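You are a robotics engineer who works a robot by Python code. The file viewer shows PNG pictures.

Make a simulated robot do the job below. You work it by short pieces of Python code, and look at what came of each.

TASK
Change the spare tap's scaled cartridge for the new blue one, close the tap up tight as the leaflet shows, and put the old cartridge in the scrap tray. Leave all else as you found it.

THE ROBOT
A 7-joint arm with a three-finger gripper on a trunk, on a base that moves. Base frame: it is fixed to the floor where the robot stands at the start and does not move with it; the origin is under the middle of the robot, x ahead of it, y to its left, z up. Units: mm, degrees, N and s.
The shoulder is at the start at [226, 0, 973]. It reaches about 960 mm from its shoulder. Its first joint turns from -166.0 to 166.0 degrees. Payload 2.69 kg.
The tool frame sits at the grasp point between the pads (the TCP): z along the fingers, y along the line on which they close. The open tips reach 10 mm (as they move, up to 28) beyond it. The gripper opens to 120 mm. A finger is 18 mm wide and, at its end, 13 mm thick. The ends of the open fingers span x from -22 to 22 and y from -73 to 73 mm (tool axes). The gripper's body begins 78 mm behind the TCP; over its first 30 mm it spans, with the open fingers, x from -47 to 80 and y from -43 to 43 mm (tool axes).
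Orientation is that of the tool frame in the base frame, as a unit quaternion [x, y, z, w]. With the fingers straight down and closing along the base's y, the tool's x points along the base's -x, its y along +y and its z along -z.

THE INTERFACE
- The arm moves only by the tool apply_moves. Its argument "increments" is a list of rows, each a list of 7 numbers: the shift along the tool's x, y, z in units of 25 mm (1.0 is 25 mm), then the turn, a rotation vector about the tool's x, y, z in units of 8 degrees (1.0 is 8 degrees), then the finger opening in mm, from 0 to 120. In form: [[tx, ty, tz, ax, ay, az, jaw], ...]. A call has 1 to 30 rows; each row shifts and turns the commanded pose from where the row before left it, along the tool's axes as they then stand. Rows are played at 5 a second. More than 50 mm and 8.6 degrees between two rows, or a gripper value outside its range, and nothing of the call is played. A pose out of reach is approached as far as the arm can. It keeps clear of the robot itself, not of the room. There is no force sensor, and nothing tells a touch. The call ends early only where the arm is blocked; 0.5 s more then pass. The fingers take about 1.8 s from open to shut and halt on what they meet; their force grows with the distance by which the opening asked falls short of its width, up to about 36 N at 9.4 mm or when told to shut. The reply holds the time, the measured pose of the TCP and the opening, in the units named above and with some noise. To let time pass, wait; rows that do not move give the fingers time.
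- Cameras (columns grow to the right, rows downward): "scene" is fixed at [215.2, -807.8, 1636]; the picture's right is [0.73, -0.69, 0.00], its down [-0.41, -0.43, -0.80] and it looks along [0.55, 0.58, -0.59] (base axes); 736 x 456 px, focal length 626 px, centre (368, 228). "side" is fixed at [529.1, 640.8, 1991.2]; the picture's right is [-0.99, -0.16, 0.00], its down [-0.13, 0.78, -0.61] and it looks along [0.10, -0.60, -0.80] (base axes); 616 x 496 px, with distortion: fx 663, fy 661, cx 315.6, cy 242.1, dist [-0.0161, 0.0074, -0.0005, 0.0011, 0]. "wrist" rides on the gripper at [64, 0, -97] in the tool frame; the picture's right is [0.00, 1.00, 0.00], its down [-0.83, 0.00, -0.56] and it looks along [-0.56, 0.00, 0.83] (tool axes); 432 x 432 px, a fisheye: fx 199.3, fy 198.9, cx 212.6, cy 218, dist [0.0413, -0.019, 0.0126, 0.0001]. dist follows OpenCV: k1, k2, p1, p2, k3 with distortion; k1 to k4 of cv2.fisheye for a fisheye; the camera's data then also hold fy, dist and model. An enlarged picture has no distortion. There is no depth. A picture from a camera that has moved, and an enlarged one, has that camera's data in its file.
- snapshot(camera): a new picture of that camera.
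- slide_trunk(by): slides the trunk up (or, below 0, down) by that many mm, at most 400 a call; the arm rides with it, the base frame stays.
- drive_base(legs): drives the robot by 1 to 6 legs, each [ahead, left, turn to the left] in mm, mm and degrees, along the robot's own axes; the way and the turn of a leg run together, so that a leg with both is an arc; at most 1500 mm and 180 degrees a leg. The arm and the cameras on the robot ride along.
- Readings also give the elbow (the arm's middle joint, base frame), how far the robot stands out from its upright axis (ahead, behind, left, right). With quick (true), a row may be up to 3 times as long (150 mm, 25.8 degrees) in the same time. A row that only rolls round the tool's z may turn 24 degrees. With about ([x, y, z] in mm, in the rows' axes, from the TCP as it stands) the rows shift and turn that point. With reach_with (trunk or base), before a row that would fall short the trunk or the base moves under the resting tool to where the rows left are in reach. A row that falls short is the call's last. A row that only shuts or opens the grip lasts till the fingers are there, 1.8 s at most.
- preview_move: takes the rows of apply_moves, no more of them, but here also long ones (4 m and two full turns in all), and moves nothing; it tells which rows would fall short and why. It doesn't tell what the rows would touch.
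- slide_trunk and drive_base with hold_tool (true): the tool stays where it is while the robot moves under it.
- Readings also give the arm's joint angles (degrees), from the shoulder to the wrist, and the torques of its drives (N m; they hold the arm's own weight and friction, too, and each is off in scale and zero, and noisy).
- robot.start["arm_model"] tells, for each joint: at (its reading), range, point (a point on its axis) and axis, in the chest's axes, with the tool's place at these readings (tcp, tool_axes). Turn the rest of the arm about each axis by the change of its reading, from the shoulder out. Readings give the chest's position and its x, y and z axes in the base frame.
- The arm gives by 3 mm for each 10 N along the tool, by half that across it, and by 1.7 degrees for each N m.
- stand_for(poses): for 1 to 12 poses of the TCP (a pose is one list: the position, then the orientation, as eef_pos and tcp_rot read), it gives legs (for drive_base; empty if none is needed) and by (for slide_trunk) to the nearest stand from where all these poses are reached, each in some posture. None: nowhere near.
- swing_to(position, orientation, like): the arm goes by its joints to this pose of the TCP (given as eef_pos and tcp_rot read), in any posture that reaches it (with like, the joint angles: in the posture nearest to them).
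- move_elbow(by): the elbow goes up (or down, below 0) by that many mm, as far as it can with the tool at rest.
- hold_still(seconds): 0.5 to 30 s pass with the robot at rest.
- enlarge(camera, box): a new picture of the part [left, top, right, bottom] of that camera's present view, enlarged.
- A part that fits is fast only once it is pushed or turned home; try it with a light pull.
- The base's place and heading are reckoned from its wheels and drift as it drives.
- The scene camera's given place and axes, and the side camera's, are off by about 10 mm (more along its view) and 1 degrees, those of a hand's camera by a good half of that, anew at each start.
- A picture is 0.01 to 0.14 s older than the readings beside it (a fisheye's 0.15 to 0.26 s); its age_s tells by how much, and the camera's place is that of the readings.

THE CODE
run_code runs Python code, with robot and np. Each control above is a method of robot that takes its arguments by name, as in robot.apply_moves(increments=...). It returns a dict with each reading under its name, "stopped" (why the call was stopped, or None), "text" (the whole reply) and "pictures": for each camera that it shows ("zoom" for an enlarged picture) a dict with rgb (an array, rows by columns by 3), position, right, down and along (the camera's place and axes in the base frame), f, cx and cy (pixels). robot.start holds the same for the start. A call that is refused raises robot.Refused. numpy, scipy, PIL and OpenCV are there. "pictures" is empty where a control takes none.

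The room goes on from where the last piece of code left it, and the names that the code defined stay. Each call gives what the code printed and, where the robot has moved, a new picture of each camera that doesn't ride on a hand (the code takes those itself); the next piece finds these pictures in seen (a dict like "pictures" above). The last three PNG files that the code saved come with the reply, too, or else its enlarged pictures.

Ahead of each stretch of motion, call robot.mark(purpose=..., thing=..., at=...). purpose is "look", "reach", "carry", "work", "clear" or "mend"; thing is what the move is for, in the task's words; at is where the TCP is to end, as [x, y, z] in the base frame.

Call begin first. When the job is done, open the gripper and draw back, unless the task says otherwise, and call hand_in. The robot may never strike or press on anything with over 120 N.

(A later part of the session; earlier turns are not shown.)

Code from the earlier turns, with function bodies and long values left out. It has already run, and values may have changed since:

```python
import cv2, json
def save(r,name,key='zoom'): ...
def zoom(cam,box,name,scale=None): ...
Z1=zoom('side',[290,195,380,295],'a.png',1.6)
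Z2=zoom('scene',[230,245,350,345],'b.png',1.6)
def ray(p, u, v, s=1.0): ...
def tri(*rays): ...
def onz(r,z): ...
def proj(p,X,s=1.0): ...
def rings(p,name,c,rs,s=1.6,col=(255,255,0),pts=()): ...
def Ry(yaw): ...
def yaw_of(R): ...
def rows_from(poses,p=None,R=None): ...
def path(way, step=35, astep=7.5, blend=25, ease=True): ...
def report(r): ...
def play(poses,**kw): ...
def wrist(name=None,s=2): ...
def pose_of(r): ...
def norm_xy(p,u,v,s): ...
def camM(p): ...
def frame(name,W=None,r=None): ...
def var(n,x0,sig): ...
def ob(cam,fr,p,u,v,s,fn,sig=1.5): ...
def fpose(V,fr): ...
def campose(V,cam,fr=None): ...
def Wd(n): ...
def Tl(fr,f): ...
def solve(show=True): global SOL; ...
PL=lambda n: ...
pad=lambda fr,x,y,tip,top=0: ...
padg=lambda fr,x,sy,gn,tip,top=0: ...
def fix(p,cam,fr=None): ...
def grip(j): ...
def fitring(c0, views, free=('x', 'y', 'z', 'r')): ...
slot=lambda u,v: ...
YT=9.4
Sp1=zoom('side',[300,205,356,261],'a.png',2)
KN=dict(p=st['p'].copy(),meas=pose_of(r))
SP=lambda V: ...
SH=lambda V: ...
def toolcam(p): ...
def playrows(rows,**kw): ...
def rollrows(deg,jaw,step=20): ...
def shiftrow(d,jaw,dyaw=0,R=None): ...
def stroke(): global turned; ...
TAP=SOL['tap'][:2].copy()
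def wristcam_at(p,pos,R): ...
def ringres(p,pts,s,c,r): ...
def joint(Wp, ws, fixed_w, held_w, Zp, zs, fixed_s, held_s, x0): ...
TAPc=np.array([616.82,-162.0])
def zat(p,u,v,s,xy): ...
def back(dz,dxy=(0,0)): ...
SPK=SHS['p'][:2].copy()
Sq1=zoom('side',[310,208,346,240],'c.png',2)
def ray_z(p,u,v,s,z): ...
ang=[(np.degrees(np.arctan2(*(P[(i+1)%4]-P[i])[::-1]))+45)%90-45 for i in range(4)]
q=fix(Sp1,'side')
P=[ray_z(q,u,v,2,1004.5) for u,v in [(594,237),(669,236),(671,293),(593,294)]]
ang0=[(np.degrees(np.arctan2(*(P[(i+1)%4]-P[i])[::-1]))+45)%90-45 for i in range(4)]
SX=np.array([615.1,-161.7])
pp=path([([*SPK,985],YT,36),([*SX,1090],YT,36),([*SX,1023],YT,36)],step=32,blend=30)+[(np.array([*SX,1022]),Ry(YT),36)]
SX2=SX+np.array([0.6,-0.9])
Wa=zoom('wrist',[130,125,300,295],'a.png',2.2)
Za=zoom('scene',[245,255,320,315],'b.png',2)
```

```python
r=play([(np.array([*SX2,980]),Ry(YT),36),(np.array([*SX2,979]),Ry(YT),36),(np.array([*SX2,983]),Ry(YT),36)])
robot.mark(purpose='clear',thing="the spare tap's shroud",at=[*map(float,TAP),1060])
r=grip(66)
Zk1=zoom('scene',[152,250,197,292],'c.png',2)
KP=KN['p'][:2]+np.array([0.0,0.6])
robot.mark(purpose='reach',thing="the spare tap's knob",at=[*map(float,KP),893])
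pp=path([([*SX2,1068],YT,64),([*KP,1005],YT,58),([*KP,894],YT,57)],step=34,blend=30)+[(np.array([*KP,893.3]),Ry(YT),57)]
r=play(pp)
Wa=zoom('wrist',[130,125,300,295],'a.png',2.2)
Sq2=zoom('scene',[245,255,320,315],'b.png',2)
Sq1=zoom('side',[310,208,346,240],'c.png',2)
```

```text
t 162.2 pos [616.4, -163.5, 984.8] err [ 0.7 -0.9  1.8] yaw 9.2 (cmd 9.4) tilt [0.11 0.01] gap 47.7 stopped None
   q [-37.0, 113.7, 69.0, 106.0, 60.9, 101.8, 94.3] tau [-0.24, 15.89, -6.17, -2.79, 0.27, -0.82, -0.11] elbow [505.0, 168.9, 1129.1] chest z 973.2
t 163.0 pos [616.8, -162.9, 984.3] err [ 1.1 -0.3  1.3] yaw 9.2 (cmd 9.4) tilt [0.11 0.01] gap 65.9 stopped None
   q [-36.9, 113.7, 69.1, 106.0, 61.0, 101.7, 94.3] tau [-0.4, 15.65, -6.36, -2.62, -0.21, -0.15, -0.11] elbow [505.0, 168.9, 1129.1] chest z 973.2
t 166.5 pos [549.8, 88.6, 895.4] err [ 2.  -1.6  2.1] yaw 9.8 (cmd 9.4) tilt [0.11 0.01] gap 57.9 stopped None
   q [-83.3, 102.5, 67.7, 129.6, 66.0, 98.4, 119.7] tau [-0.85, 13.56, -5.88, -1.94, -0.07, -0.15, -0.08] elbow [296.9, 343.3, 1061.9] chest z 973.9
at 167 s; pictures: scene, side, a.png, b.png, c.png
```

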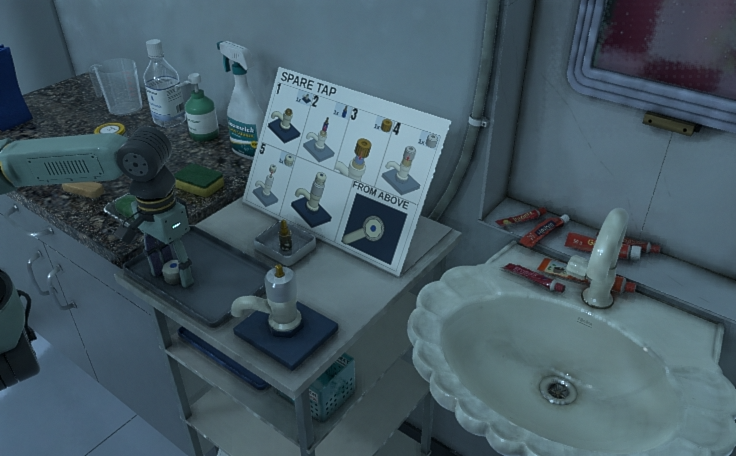

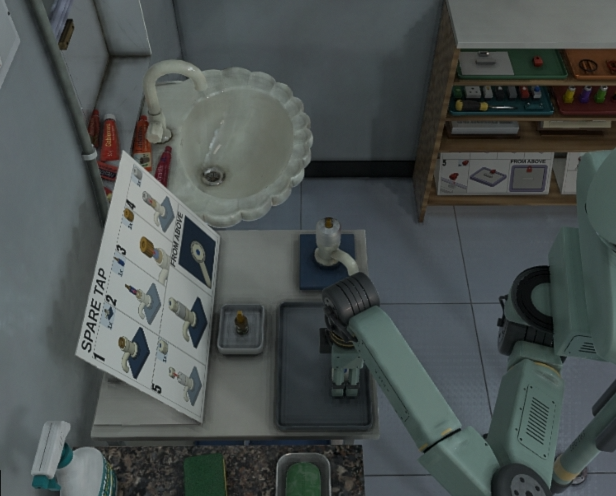

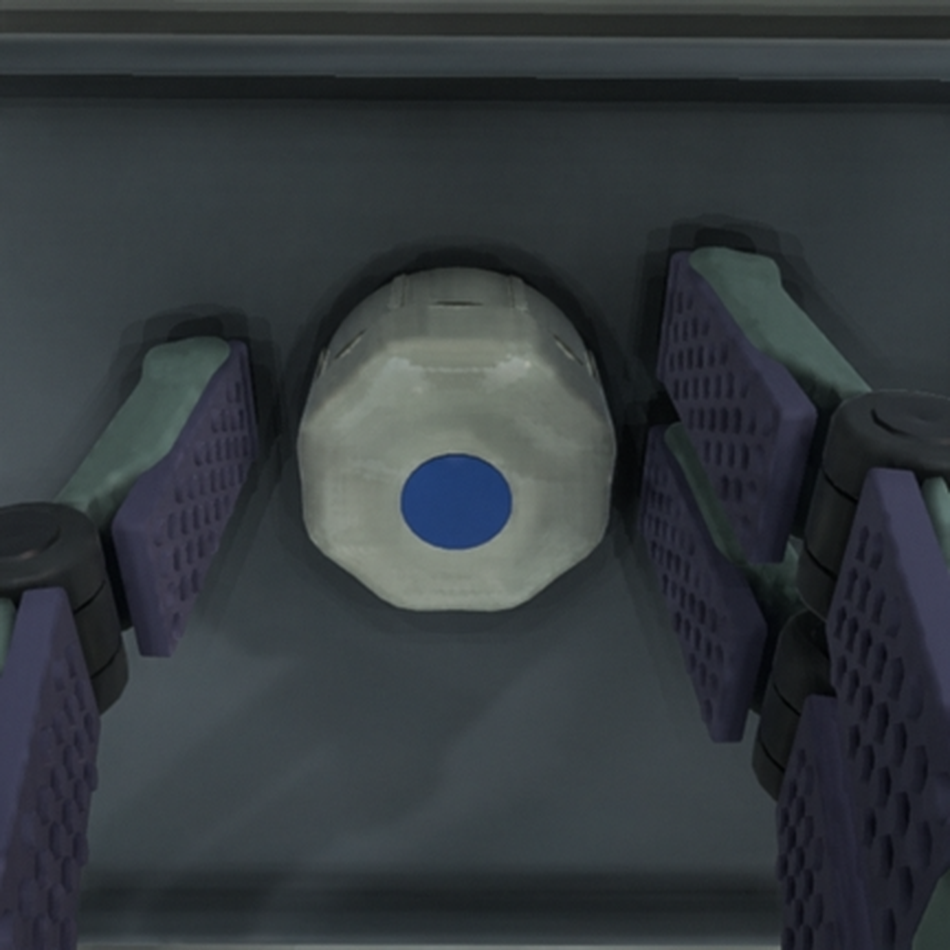

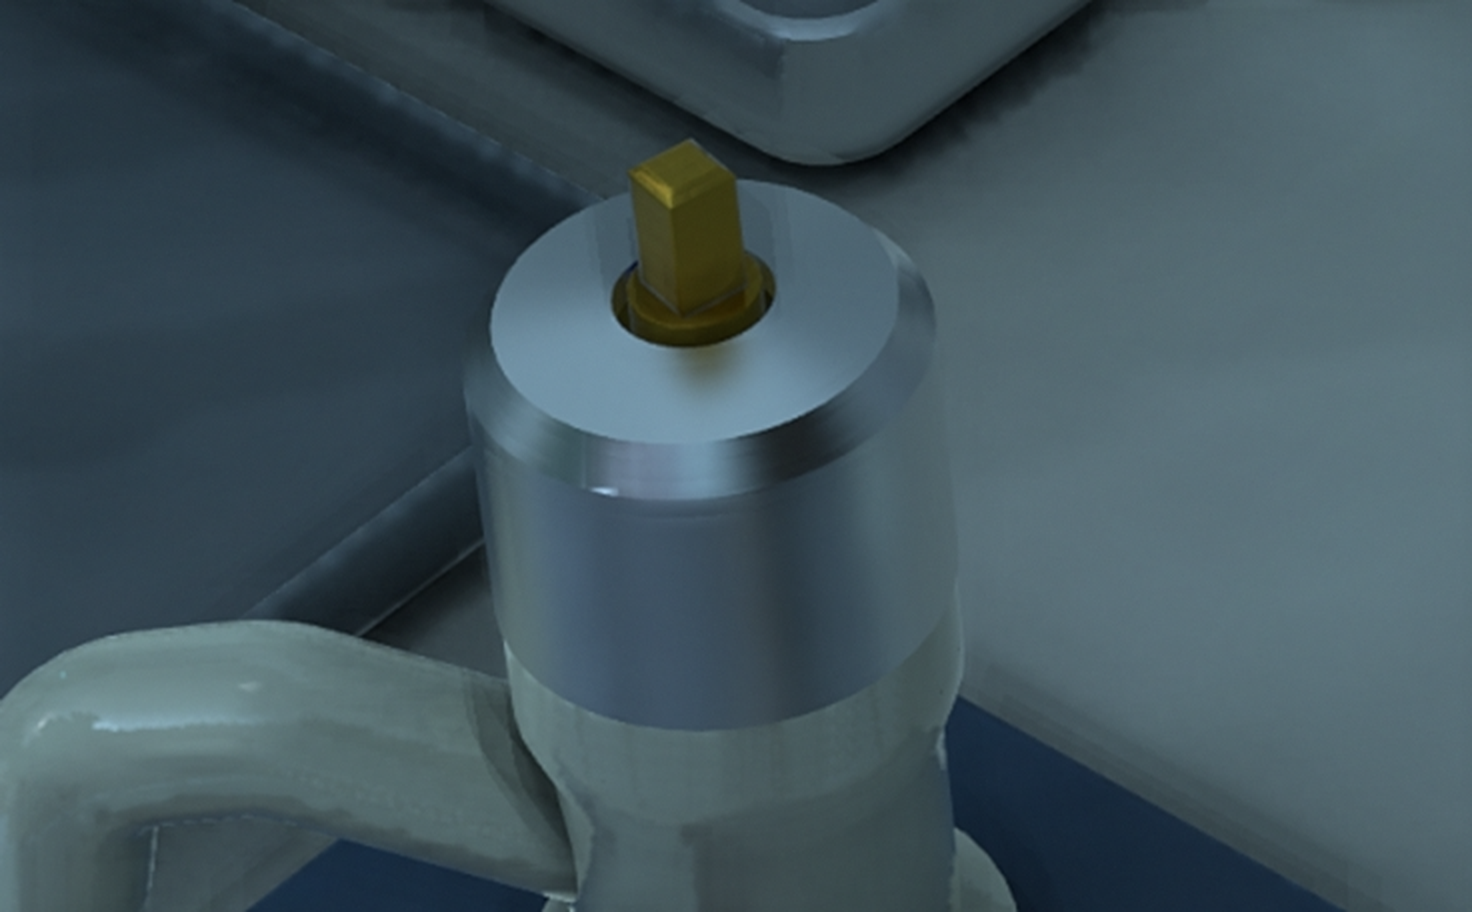

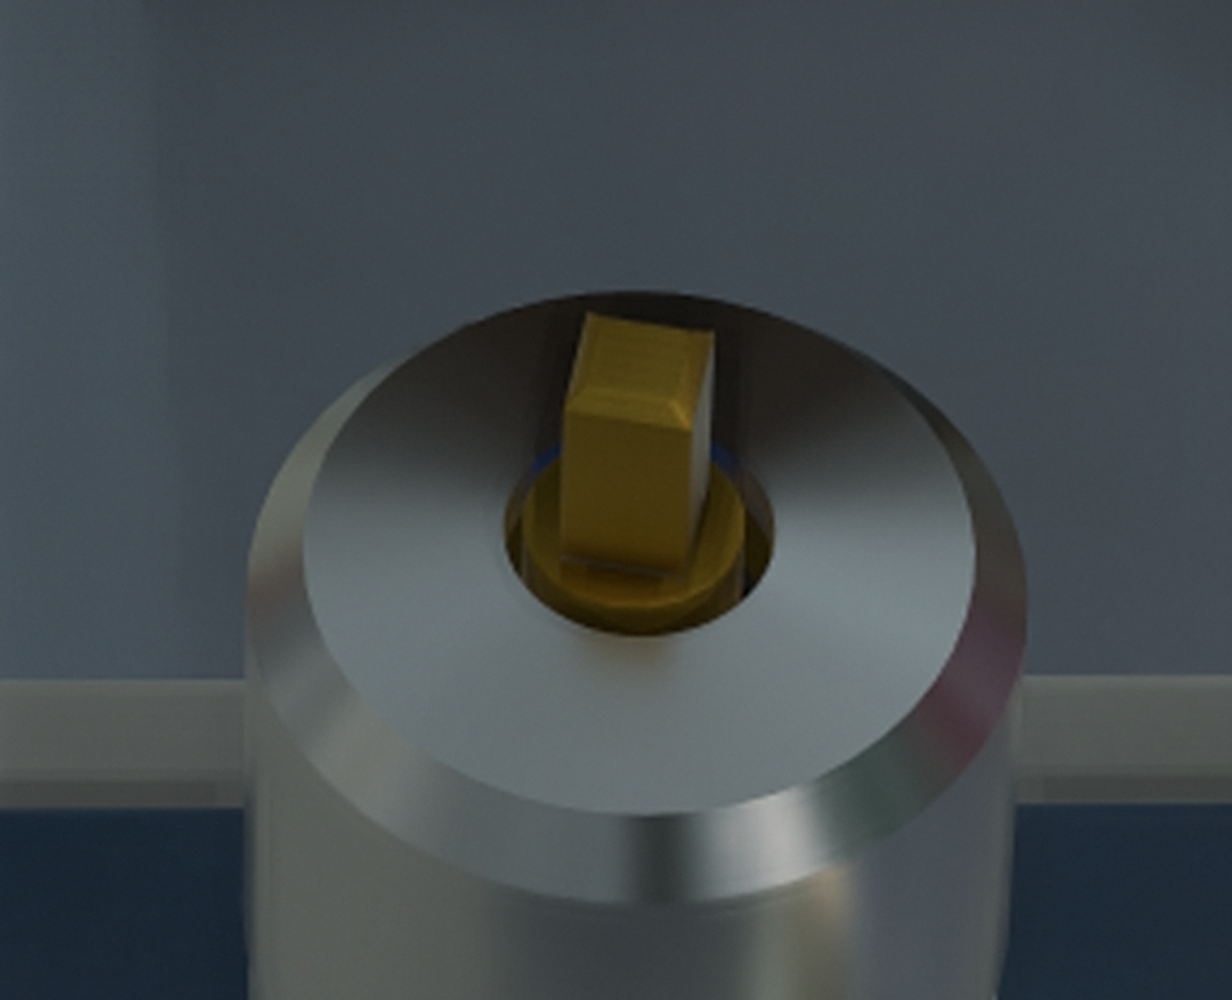

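```python
r=grip(25)
robot.mark(purpose='carry',thing="the spare tap's knob",at=[*map(float,TAP),1023])
KX=np.array([615.4,-162.0]); YK2=-24.1
pp=path([([*KP,990],YT-4,25),([*KX,1092],YK2,25),([*KX,1042],YK2,25)],step=34,blend=26)+[(np.array([*KX,1041.3]),Ry(YK2),25)]
print([p[0].round(0).tolist() for p in pp])
r=play(pp)
Wa=zoom('wrist',[130,125,300,295],'a.png',2.2)
Za=zoom('scene',[245,235,320,295],'b.png',2)
```

```text
t 167.5 pos [549.8, 88.7, 895.3] err [ 2.  -1.5  2. ] yaw 9.2 (cmd 9.4) tilt [0.11 0.01] gap 40.5 stopped None
   q [-83.3, 102.4, 67.7, 129.7, 66.1, 98.5, 120.2] tau [-0.29, 14.22, -5.9, -2.29, -0.17, -0.14, -0.12] elbow [301.0, 342.8, 1060.2] chest z 973.9
[[548.0, 90.0, 911.0], [548.0, 90.0, 944.0], [548.0, 89.0, 976.0], [554.0, 68.0, 999.0], [562.0, 39.0, 1011.0], [570.0, 9.0, 1023.0], [577.0, -20.0, 1035.0], [585.0, -49.0, 1046.0], [593.0, -79.0, 1058.0], [601.0, -108.0, 1070.0], [609.0, -137.0, 1082.0], [615.0, -162.0, 1075.0], [615.0, -162.0, 1052.0], [615.0, -162.0, 1042.0], [615.0, -162.0, 1041.0]]
t 170.9 pos [616.2, -162.1, 1042.8] err [ 0.8 -0.1  1.5] yaw -24.1 (cmd -24.1) tilt [ 0.11 -0.02] gap 40.5 stopped None
   q [-36.3, 118.7, 65.8, 99.0, 56.5, 106.1, 130.1] tau [0.23, 15.6, -5.81, -3.29, -0.21, -0.07, -0.09] elbow [493.8, 156.1, 1158.6] chest z 973.0
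at 171 s; pictures: scene, side, a.png, b.png
```

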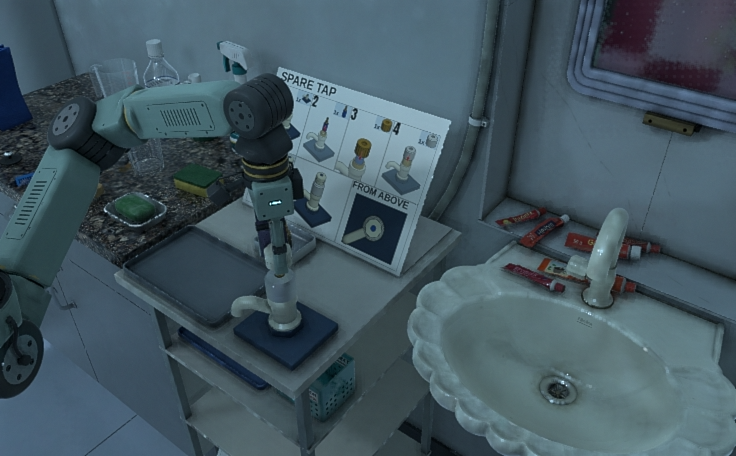

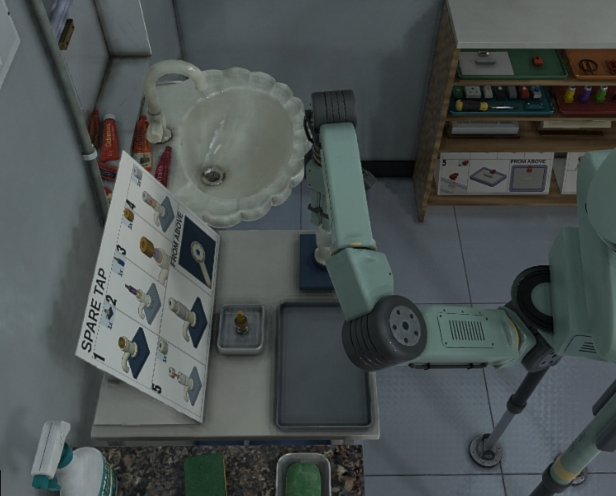

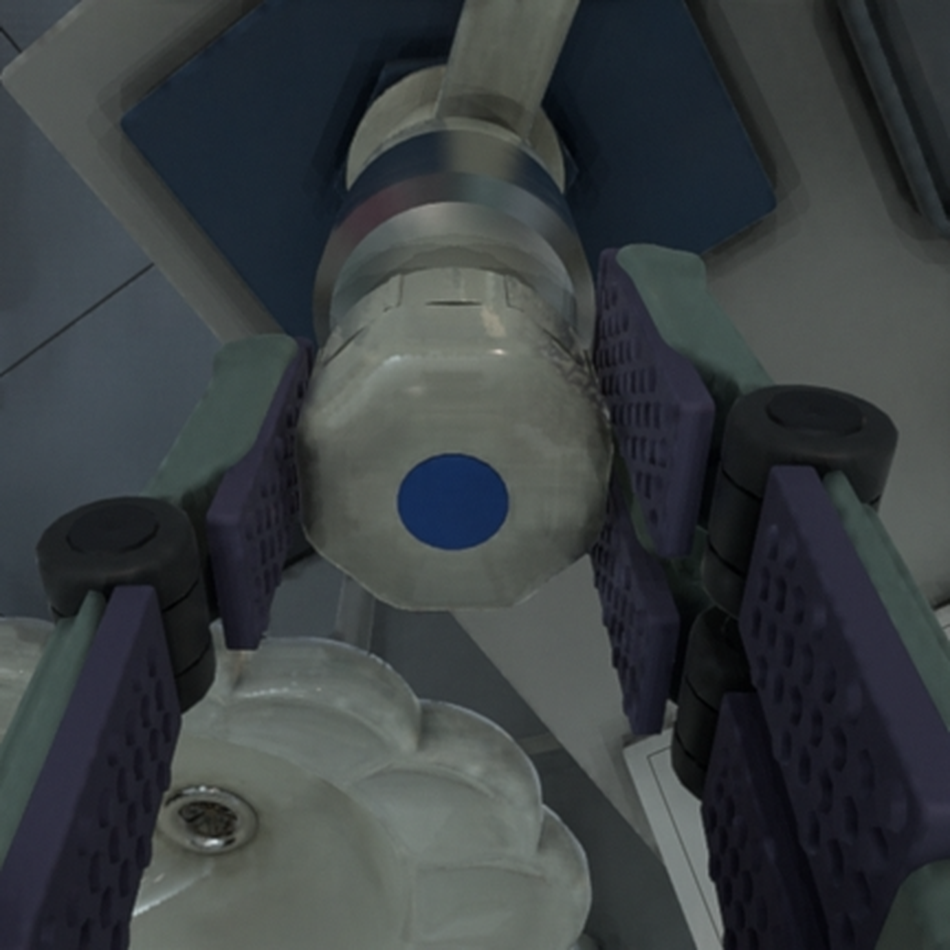

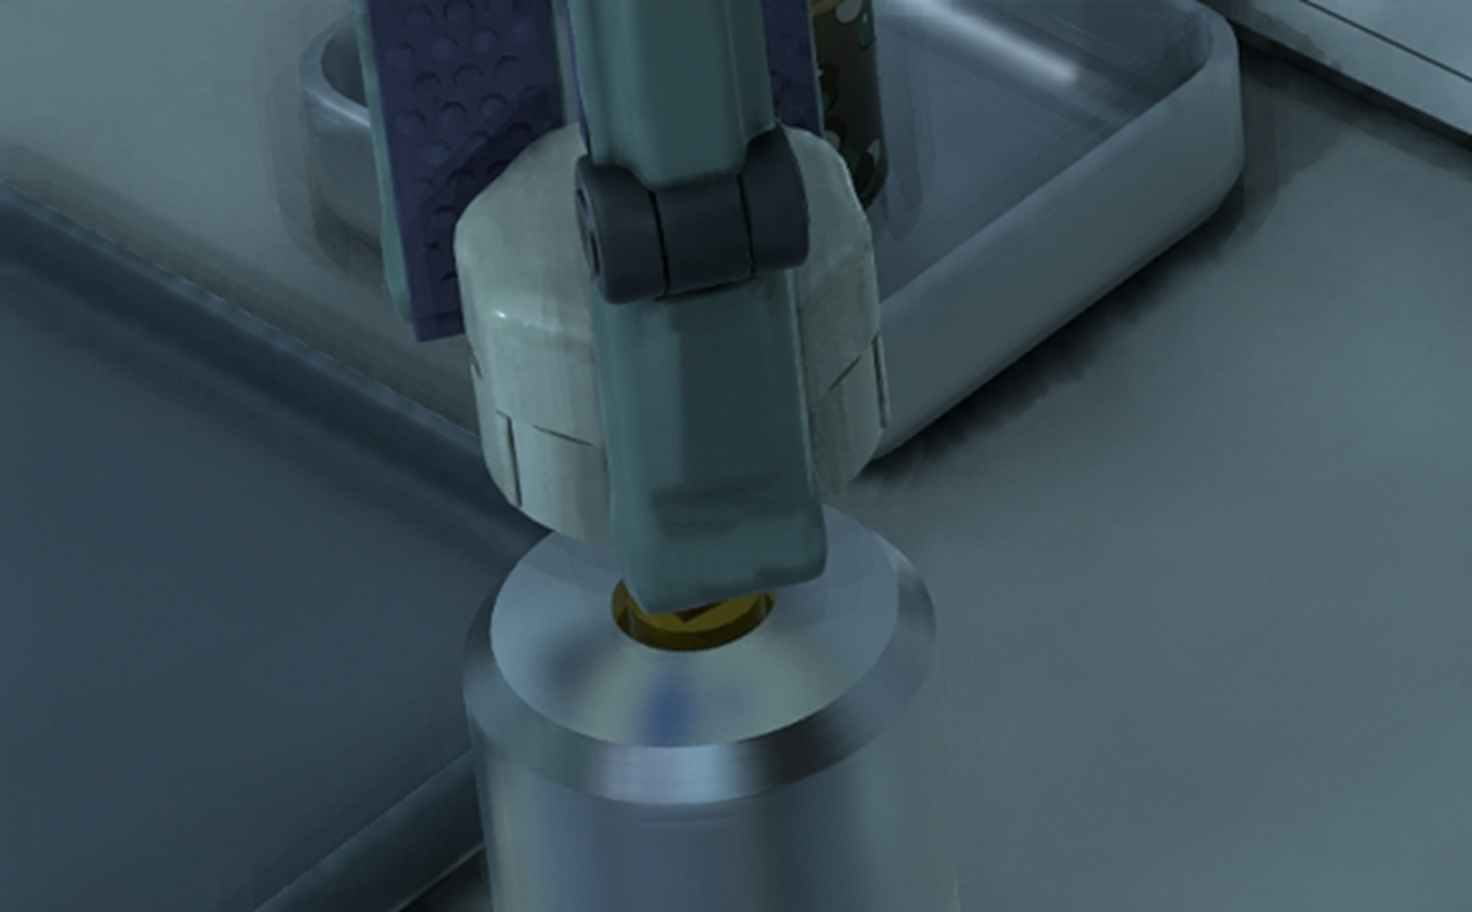

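```python
KX2=KX+np.array([-0.5,0.3])
robot.mark(purpose='work',thing="the spare tap's knob",at=[*map(float,TAP),1023])
r=play([(np.array([*KX2,z]),Ry(YK2),25) for z in (1039,1036,1033.5,1031)])
if r['joint torques'][1]>14.2 and r['eef_pos'][2]<1034:
    r=play([(np.array([*KX2,z]),Ry(YK2),25) for z in (1028,1025,1022.5,1021)])
Wa=zoom('wrist',[130,125,300,295],'a.png',2.2)
Za=zoom('scene',[245,235,320,295],'b.png',2)
```

```text
t 172.0 pos [615.9, -162.5, 1032.6] err [ 1.  -0.8  1.6] yaw -24.1 (cmd -24.1) tilt [0.02 0.11] gap 40.5 stopped None
   q [-36.7, 117.9, 66.3, 100.6, 57.0, 105.3, 129.6] tau [-0.62, 15.42, -5.92, -3.16, -0.15, -0.19, -0.09] elbow [493.9, 160.3, 1154.6] chest z 973.0
t 173.0 pos [615.5, -162.3, 1023.7] err [ 0.6 -0.6  2.7] yaw -24.1 (cmd -24.1) tilt [0.02 0.11] gap 40.5 stopped None
   q [-37.0, 117.8, 67.2, 101.5, 57.2, 104.0, 129.7] tau [1.29, 14.97, -5.37, -3.29, 0.33, -0.84, -0.07] elbow [495.0, 164.6, 1152.2] chest z 972.9
at 173 s; pictures: scene, side, a.png, b.png
```

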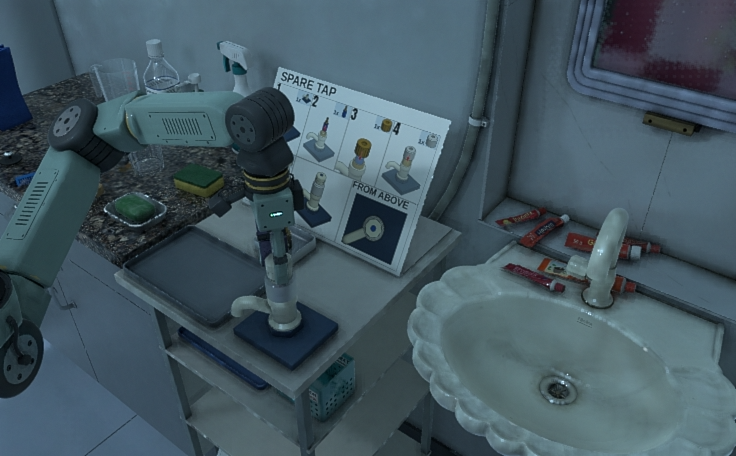

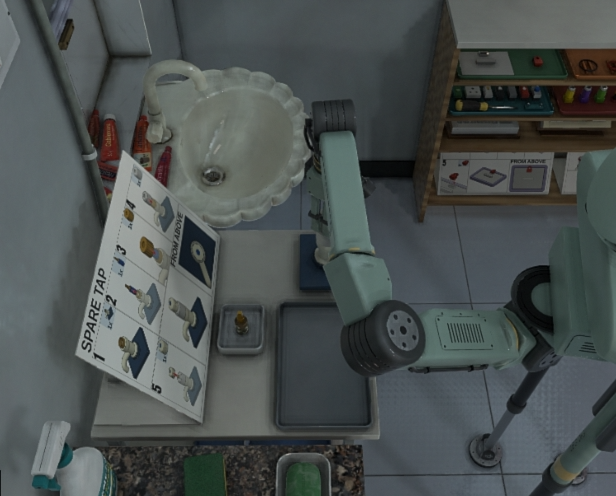

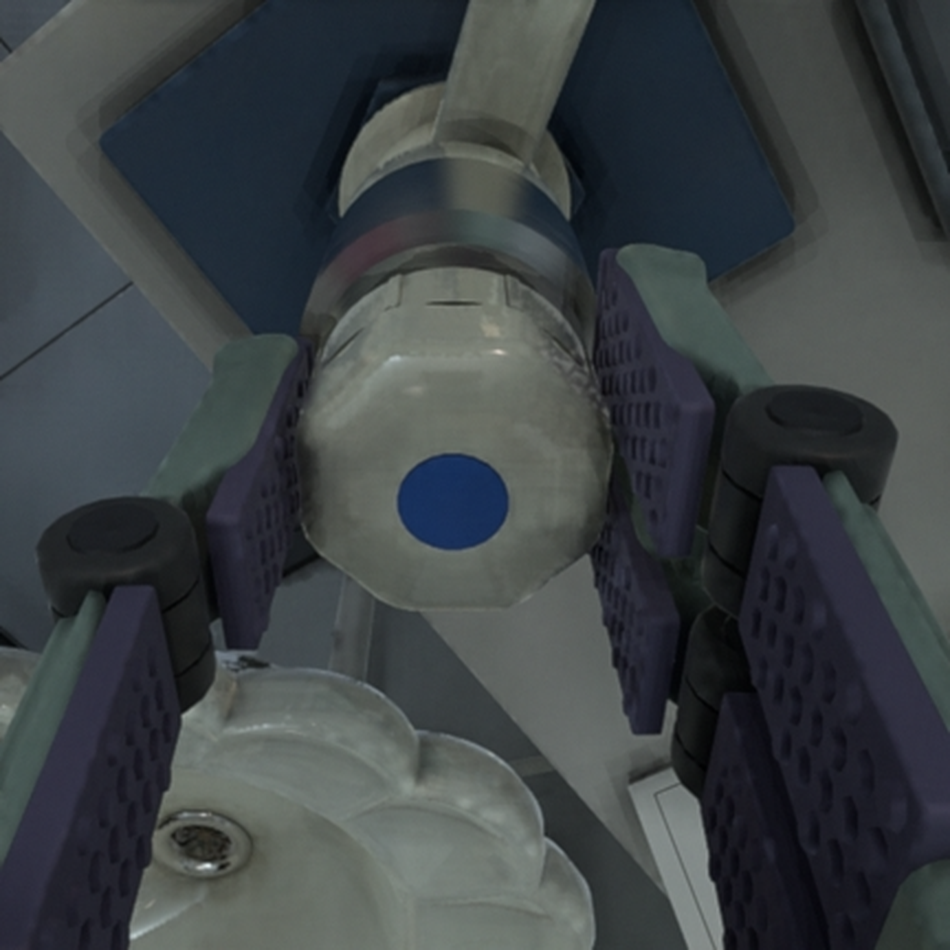

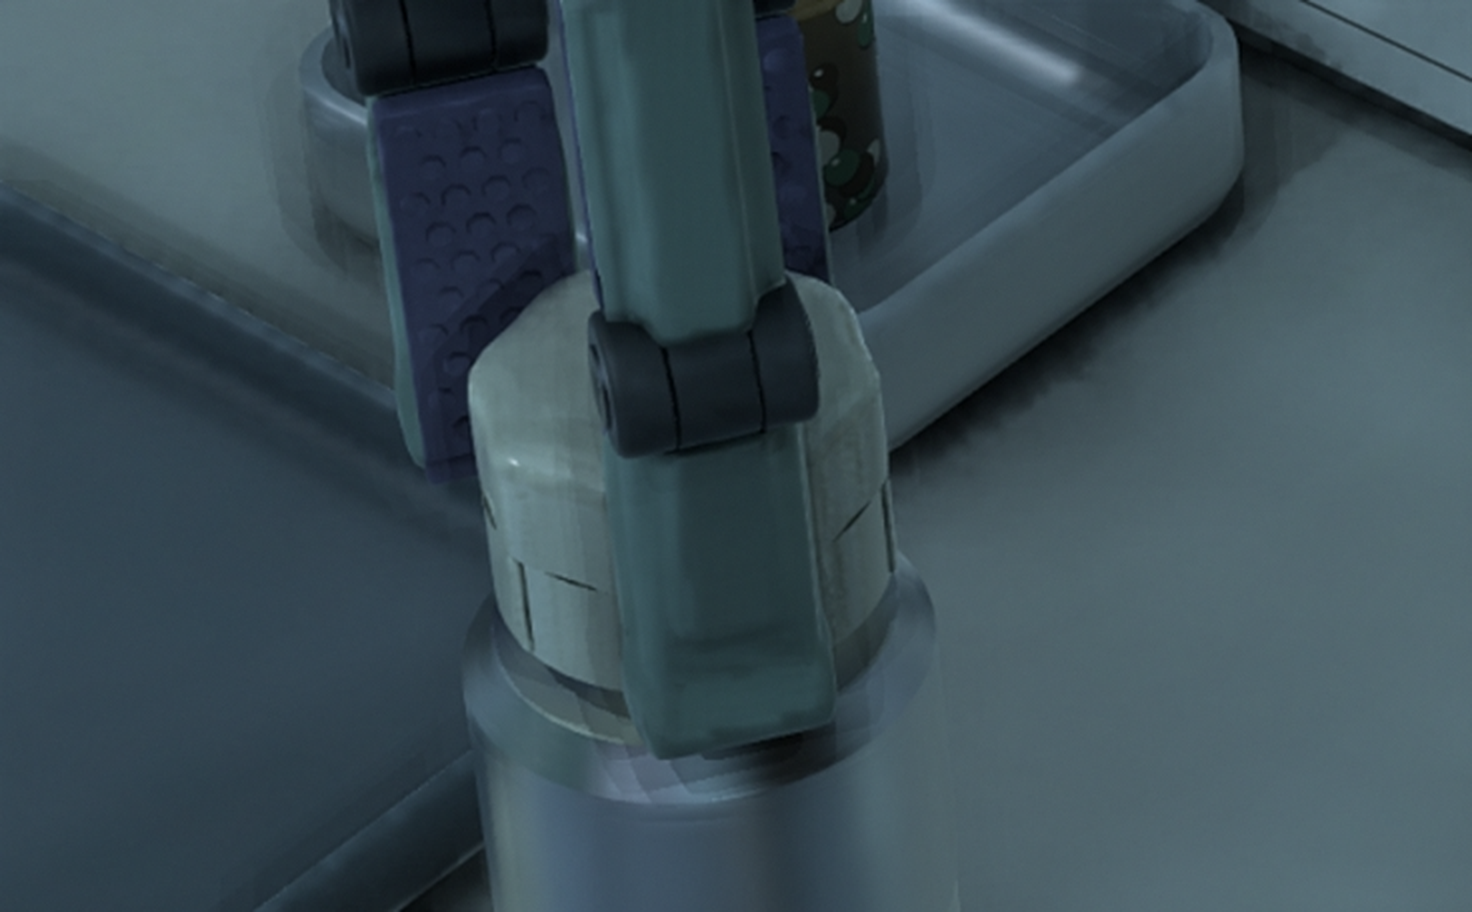

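```python
KX3=KX2+np.array([0.2,0.5])
r=play([(np.array([*KX3,z]),Ry(YK2),25) for z in (1019,1017,1015.3)])
Wa=zoom('wrist',[130,125,300,295],'a.png',2.2)
Zb=zoom('scene',[245,235,320,295],'b.png',2)
print('knob bottom ring',fitring((*TAPc,993,20.3),[(fix(Zb,'scene'),[(520,640),(560,673),(610,689),(850,630),(880,592)],2)],('z',)))
print('start',fitring((*TAPc,993,20.3),[(fix(Z2,'scene'),[(425,232),(450,253),(505,263),(560,252),(595,222)],1.6)],('z',)))
```

```text
t 173.8 pos [615.4, -162.2, 1023.6] err [ 0.3 -1.   8.3] yaw -24.1 (cmd -24.1) tilt [ 0.31 -0.18] gap 40.5 stopped None
   q [-37.2, 117.6, 67.1, 101.8, 57.4, 103.8, 129.7] tau [-1.0, 11.21, -2.67, -0.62, -0.1, -0.1, -0.15] elbow [494.4, 163.4, 1151.8] chest z 972.6
knob bottom ring (array([ 616.82, -162.  ,  993.1 ,   20.3 ]), array([-0.53, -0.05, -0.06,  0.26,  0.35]))
start (array([ 616.82, -162.  ,  992.31,   20.3 ]), array([-0.22, -0.04, -0.07,  0.42, -0.41]))
at 174 s; pictures: scene, side, a.png, b.png
```

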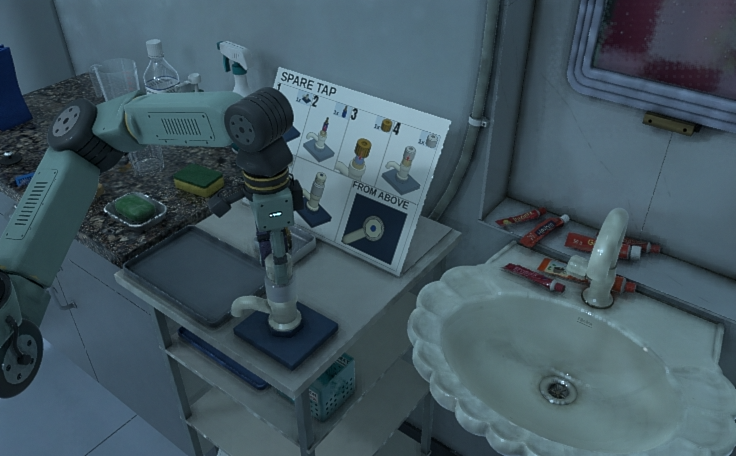

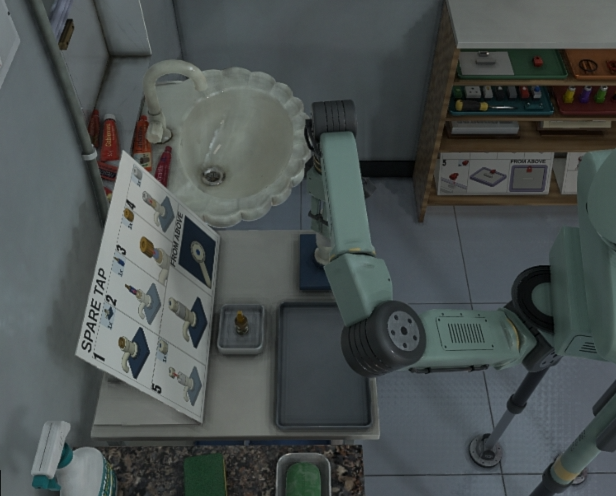

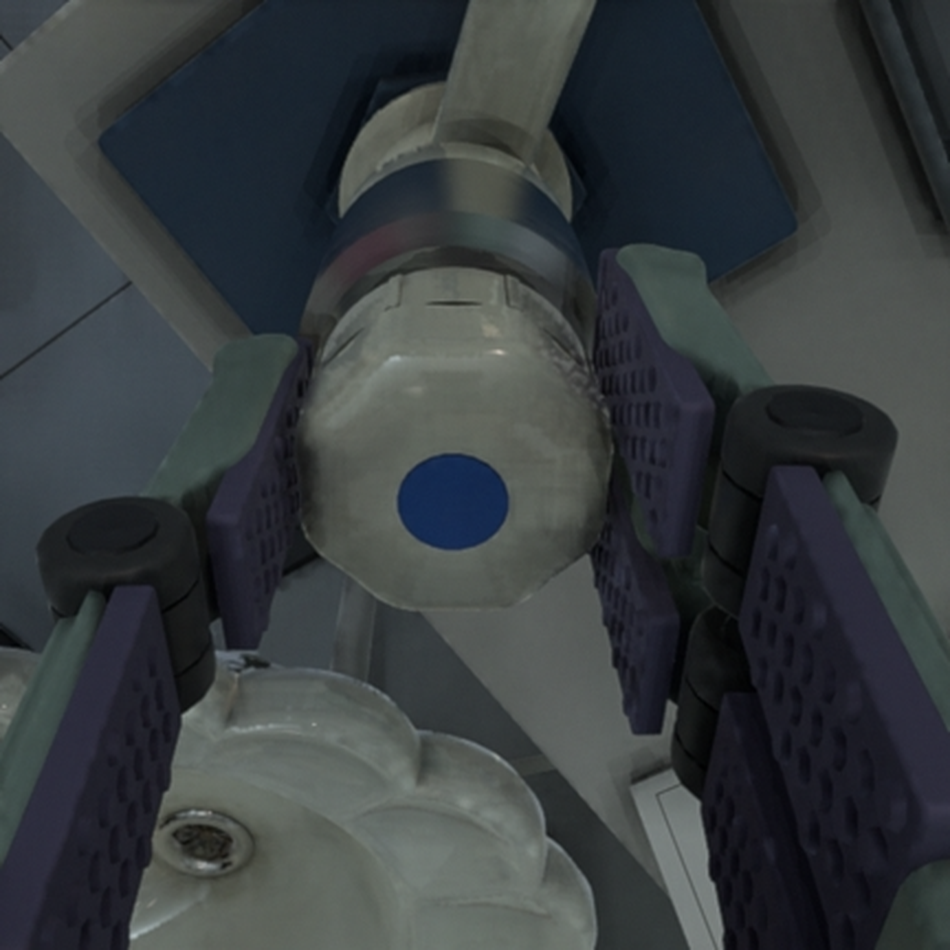

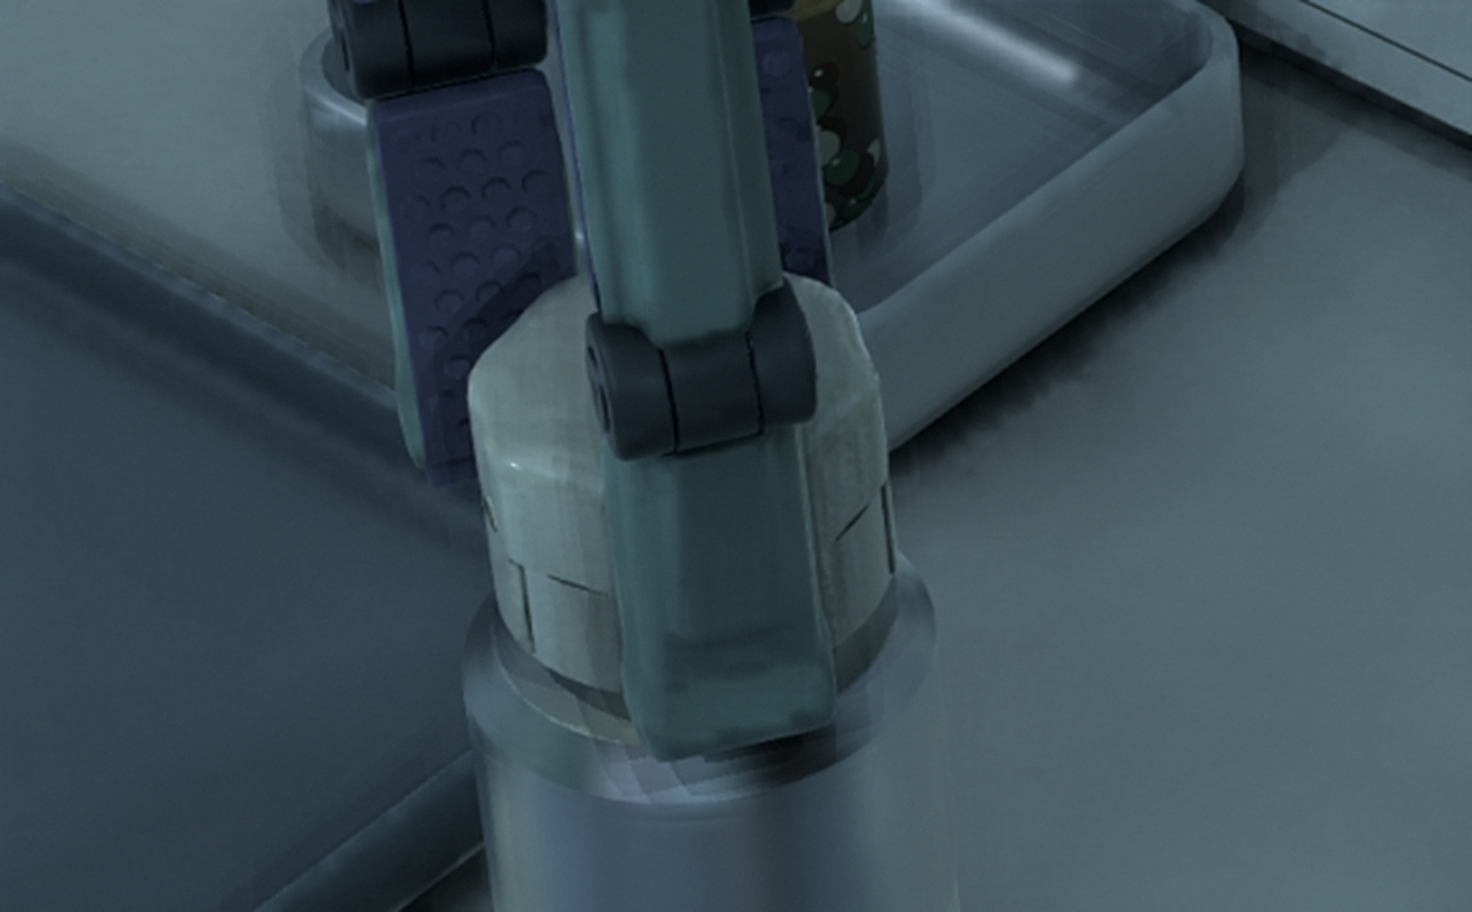

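```python
r=play([(np.array([*KX3,1019]),Ry(YK2),25),(np.array([*KX3,1022]),Ry(YK2),25)])
robot.mark(purpose='clear',thing="the spare tap's knob",at=[500,-290,1110])
r=grip(60)
r=play(path([([*KX3,1100],YK2,80),([500,-290,1110],-15,110)],step=34,blend=28))
E1=zoom('side',[290,195,380,295],'a.png',1.6)
E2=zoom('scene',[230,245,350,345],'b.png',1.6)
E3=zoom('side',[200,190,400,440],'c.png',1.6)
def dot(p):
    a=p['rgb'].astype(float); m=((a[...,2]>1.6*a[...,0])&(a[...,2]>1.45*a[...,1])&(a[...,2]>75)).astype(np.uint8); m[160:]=0
    n,l,s,c=cv2.connectedComponentsWithStats(m); i=1+np.argmax(s[1:,4]); return c[i],s[i,4]
for a,b,cam in ((Z1,E1,'side'),(Z2,E2,'scene')): print(cam,dot(a),dot(b))
```

```text
t 174.4 pos [615.6, -162.0, 1023.7] err [ 0.5 -0.8  1.7] yaw -24.1 (cmd -24.1) tilt [-0.14 -0.09] gap 40.5 stopped None
   q [-37.1, 117.7, 67.0, 101.6, 57.2, 104.1, 129.7] tau [-0.63, 15.52, -5.84, -3.69, 0.44, -0.08, -0.08] elbow [491.8, 164.4, 1152.3] chest z 973.4
t 175.2 pos [615.7, -161.8, 1023.7] err [ 0.6 -0.6  1.7] yaw -24.1 (cmd -24.1) tilt [-0.14 -0.09] gap 60.7 stopped None
   q [-37.1, 117.6, 67.0, 101.6, 57.2, 104.1, 129.7] tau [-0.45, 15.93, -6.08, -2.88, -0.17, -0.13, -0.13] elbow [496.0, 166.0, 1150.8] chest z 973.7
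t 177.9 pos [501.0, -290.3, 1111.4] err [ 1.  -0.3  1.4] yaw -14.9 (cmd -15.0) tilt [0. 0.] gap 109.7 stopped None
   q [-12.7, 123.7, 60.0, 92.7, 51.5, 112.8, 97.6] tau [-0.37, 14.93, -5.19, -3.19, -0.2, -0.14, -0.1] elbow [515.5, 30.5, 1190.2] chest z 972.7
side (array([278.18169014,  95.88591549]), np.int32(710)) (array([276.46842105,  96.51973684]), np.int32(760))
scene (array([311.86083744,  59.98522167]), np.int32(812)) (array([312.45301205,  58.94457831]), np.int32(830))
at 178 s; pictures: scene, side, a.png, b.png, c.png
```

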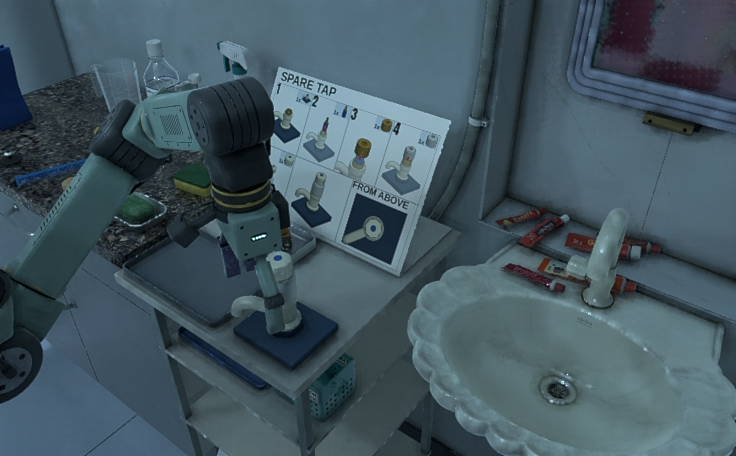

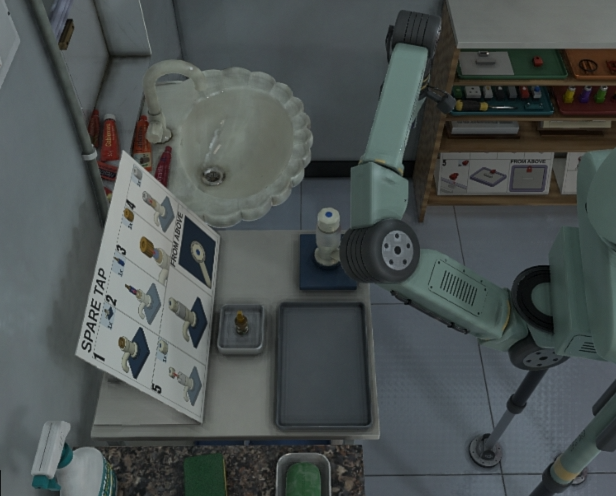

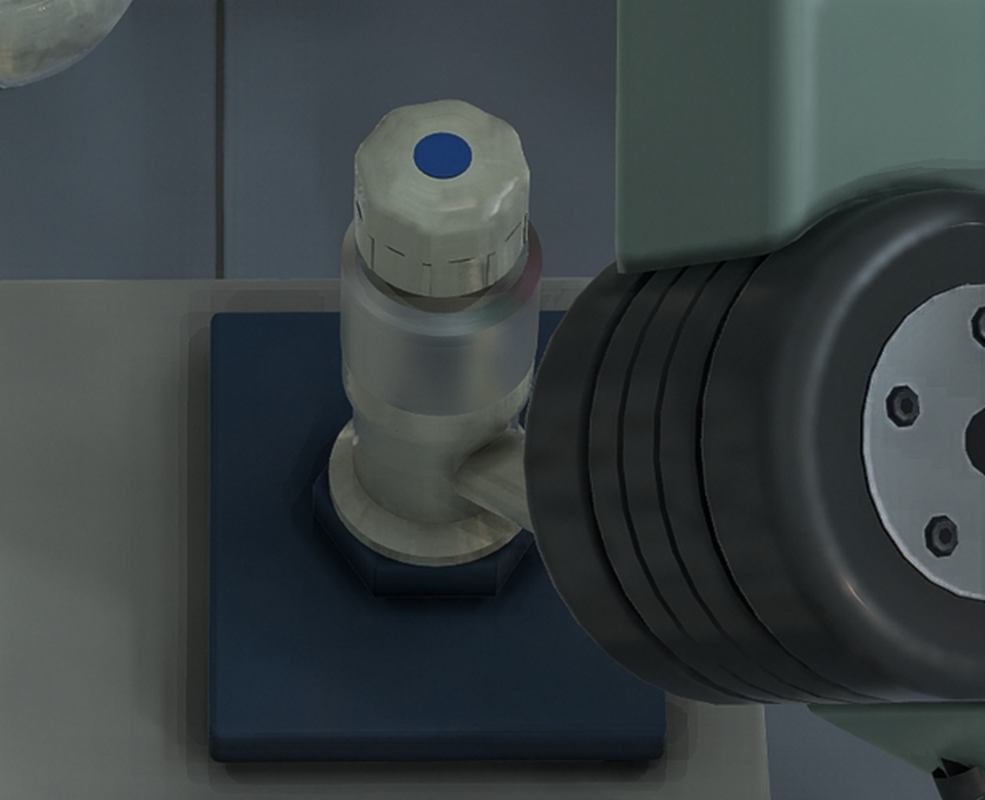

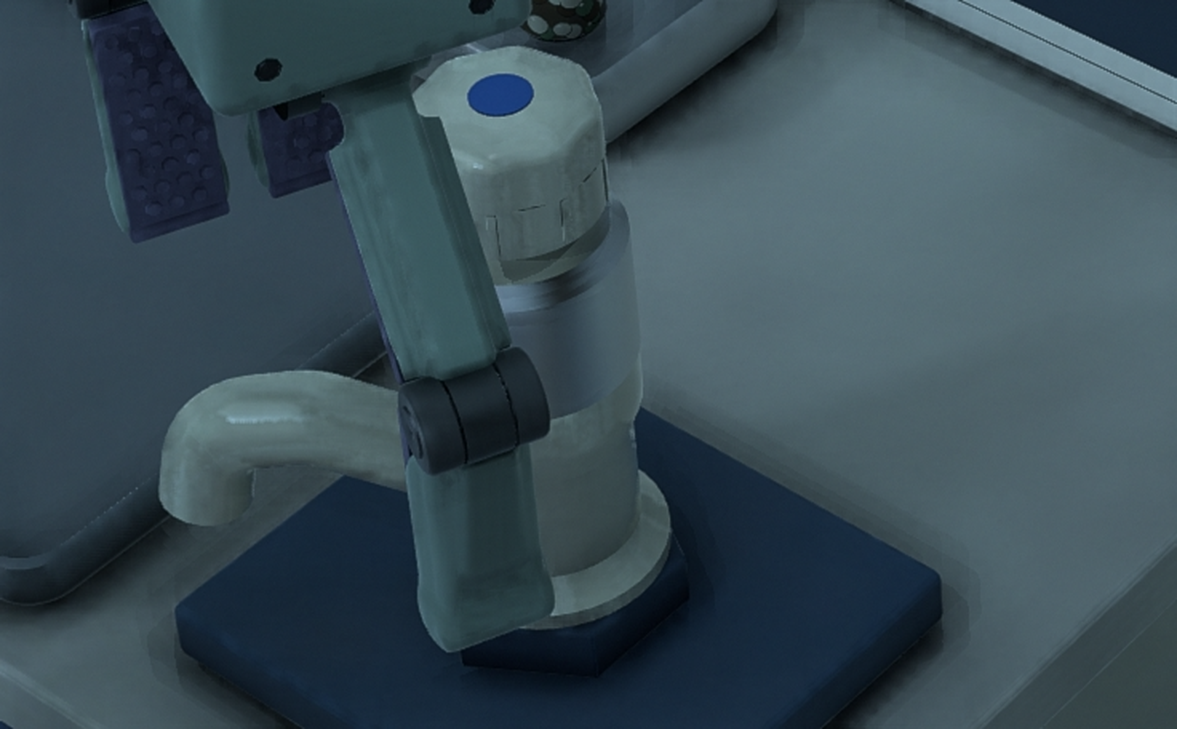

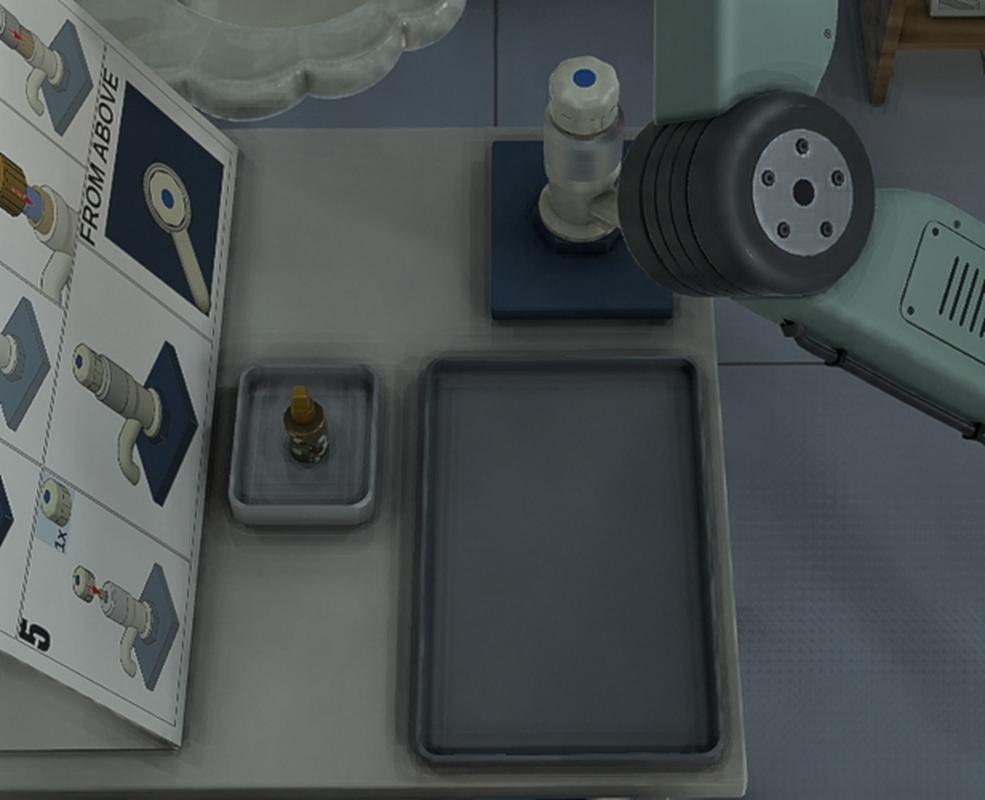

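Request:
hand_in()

```text
Handed in.
```

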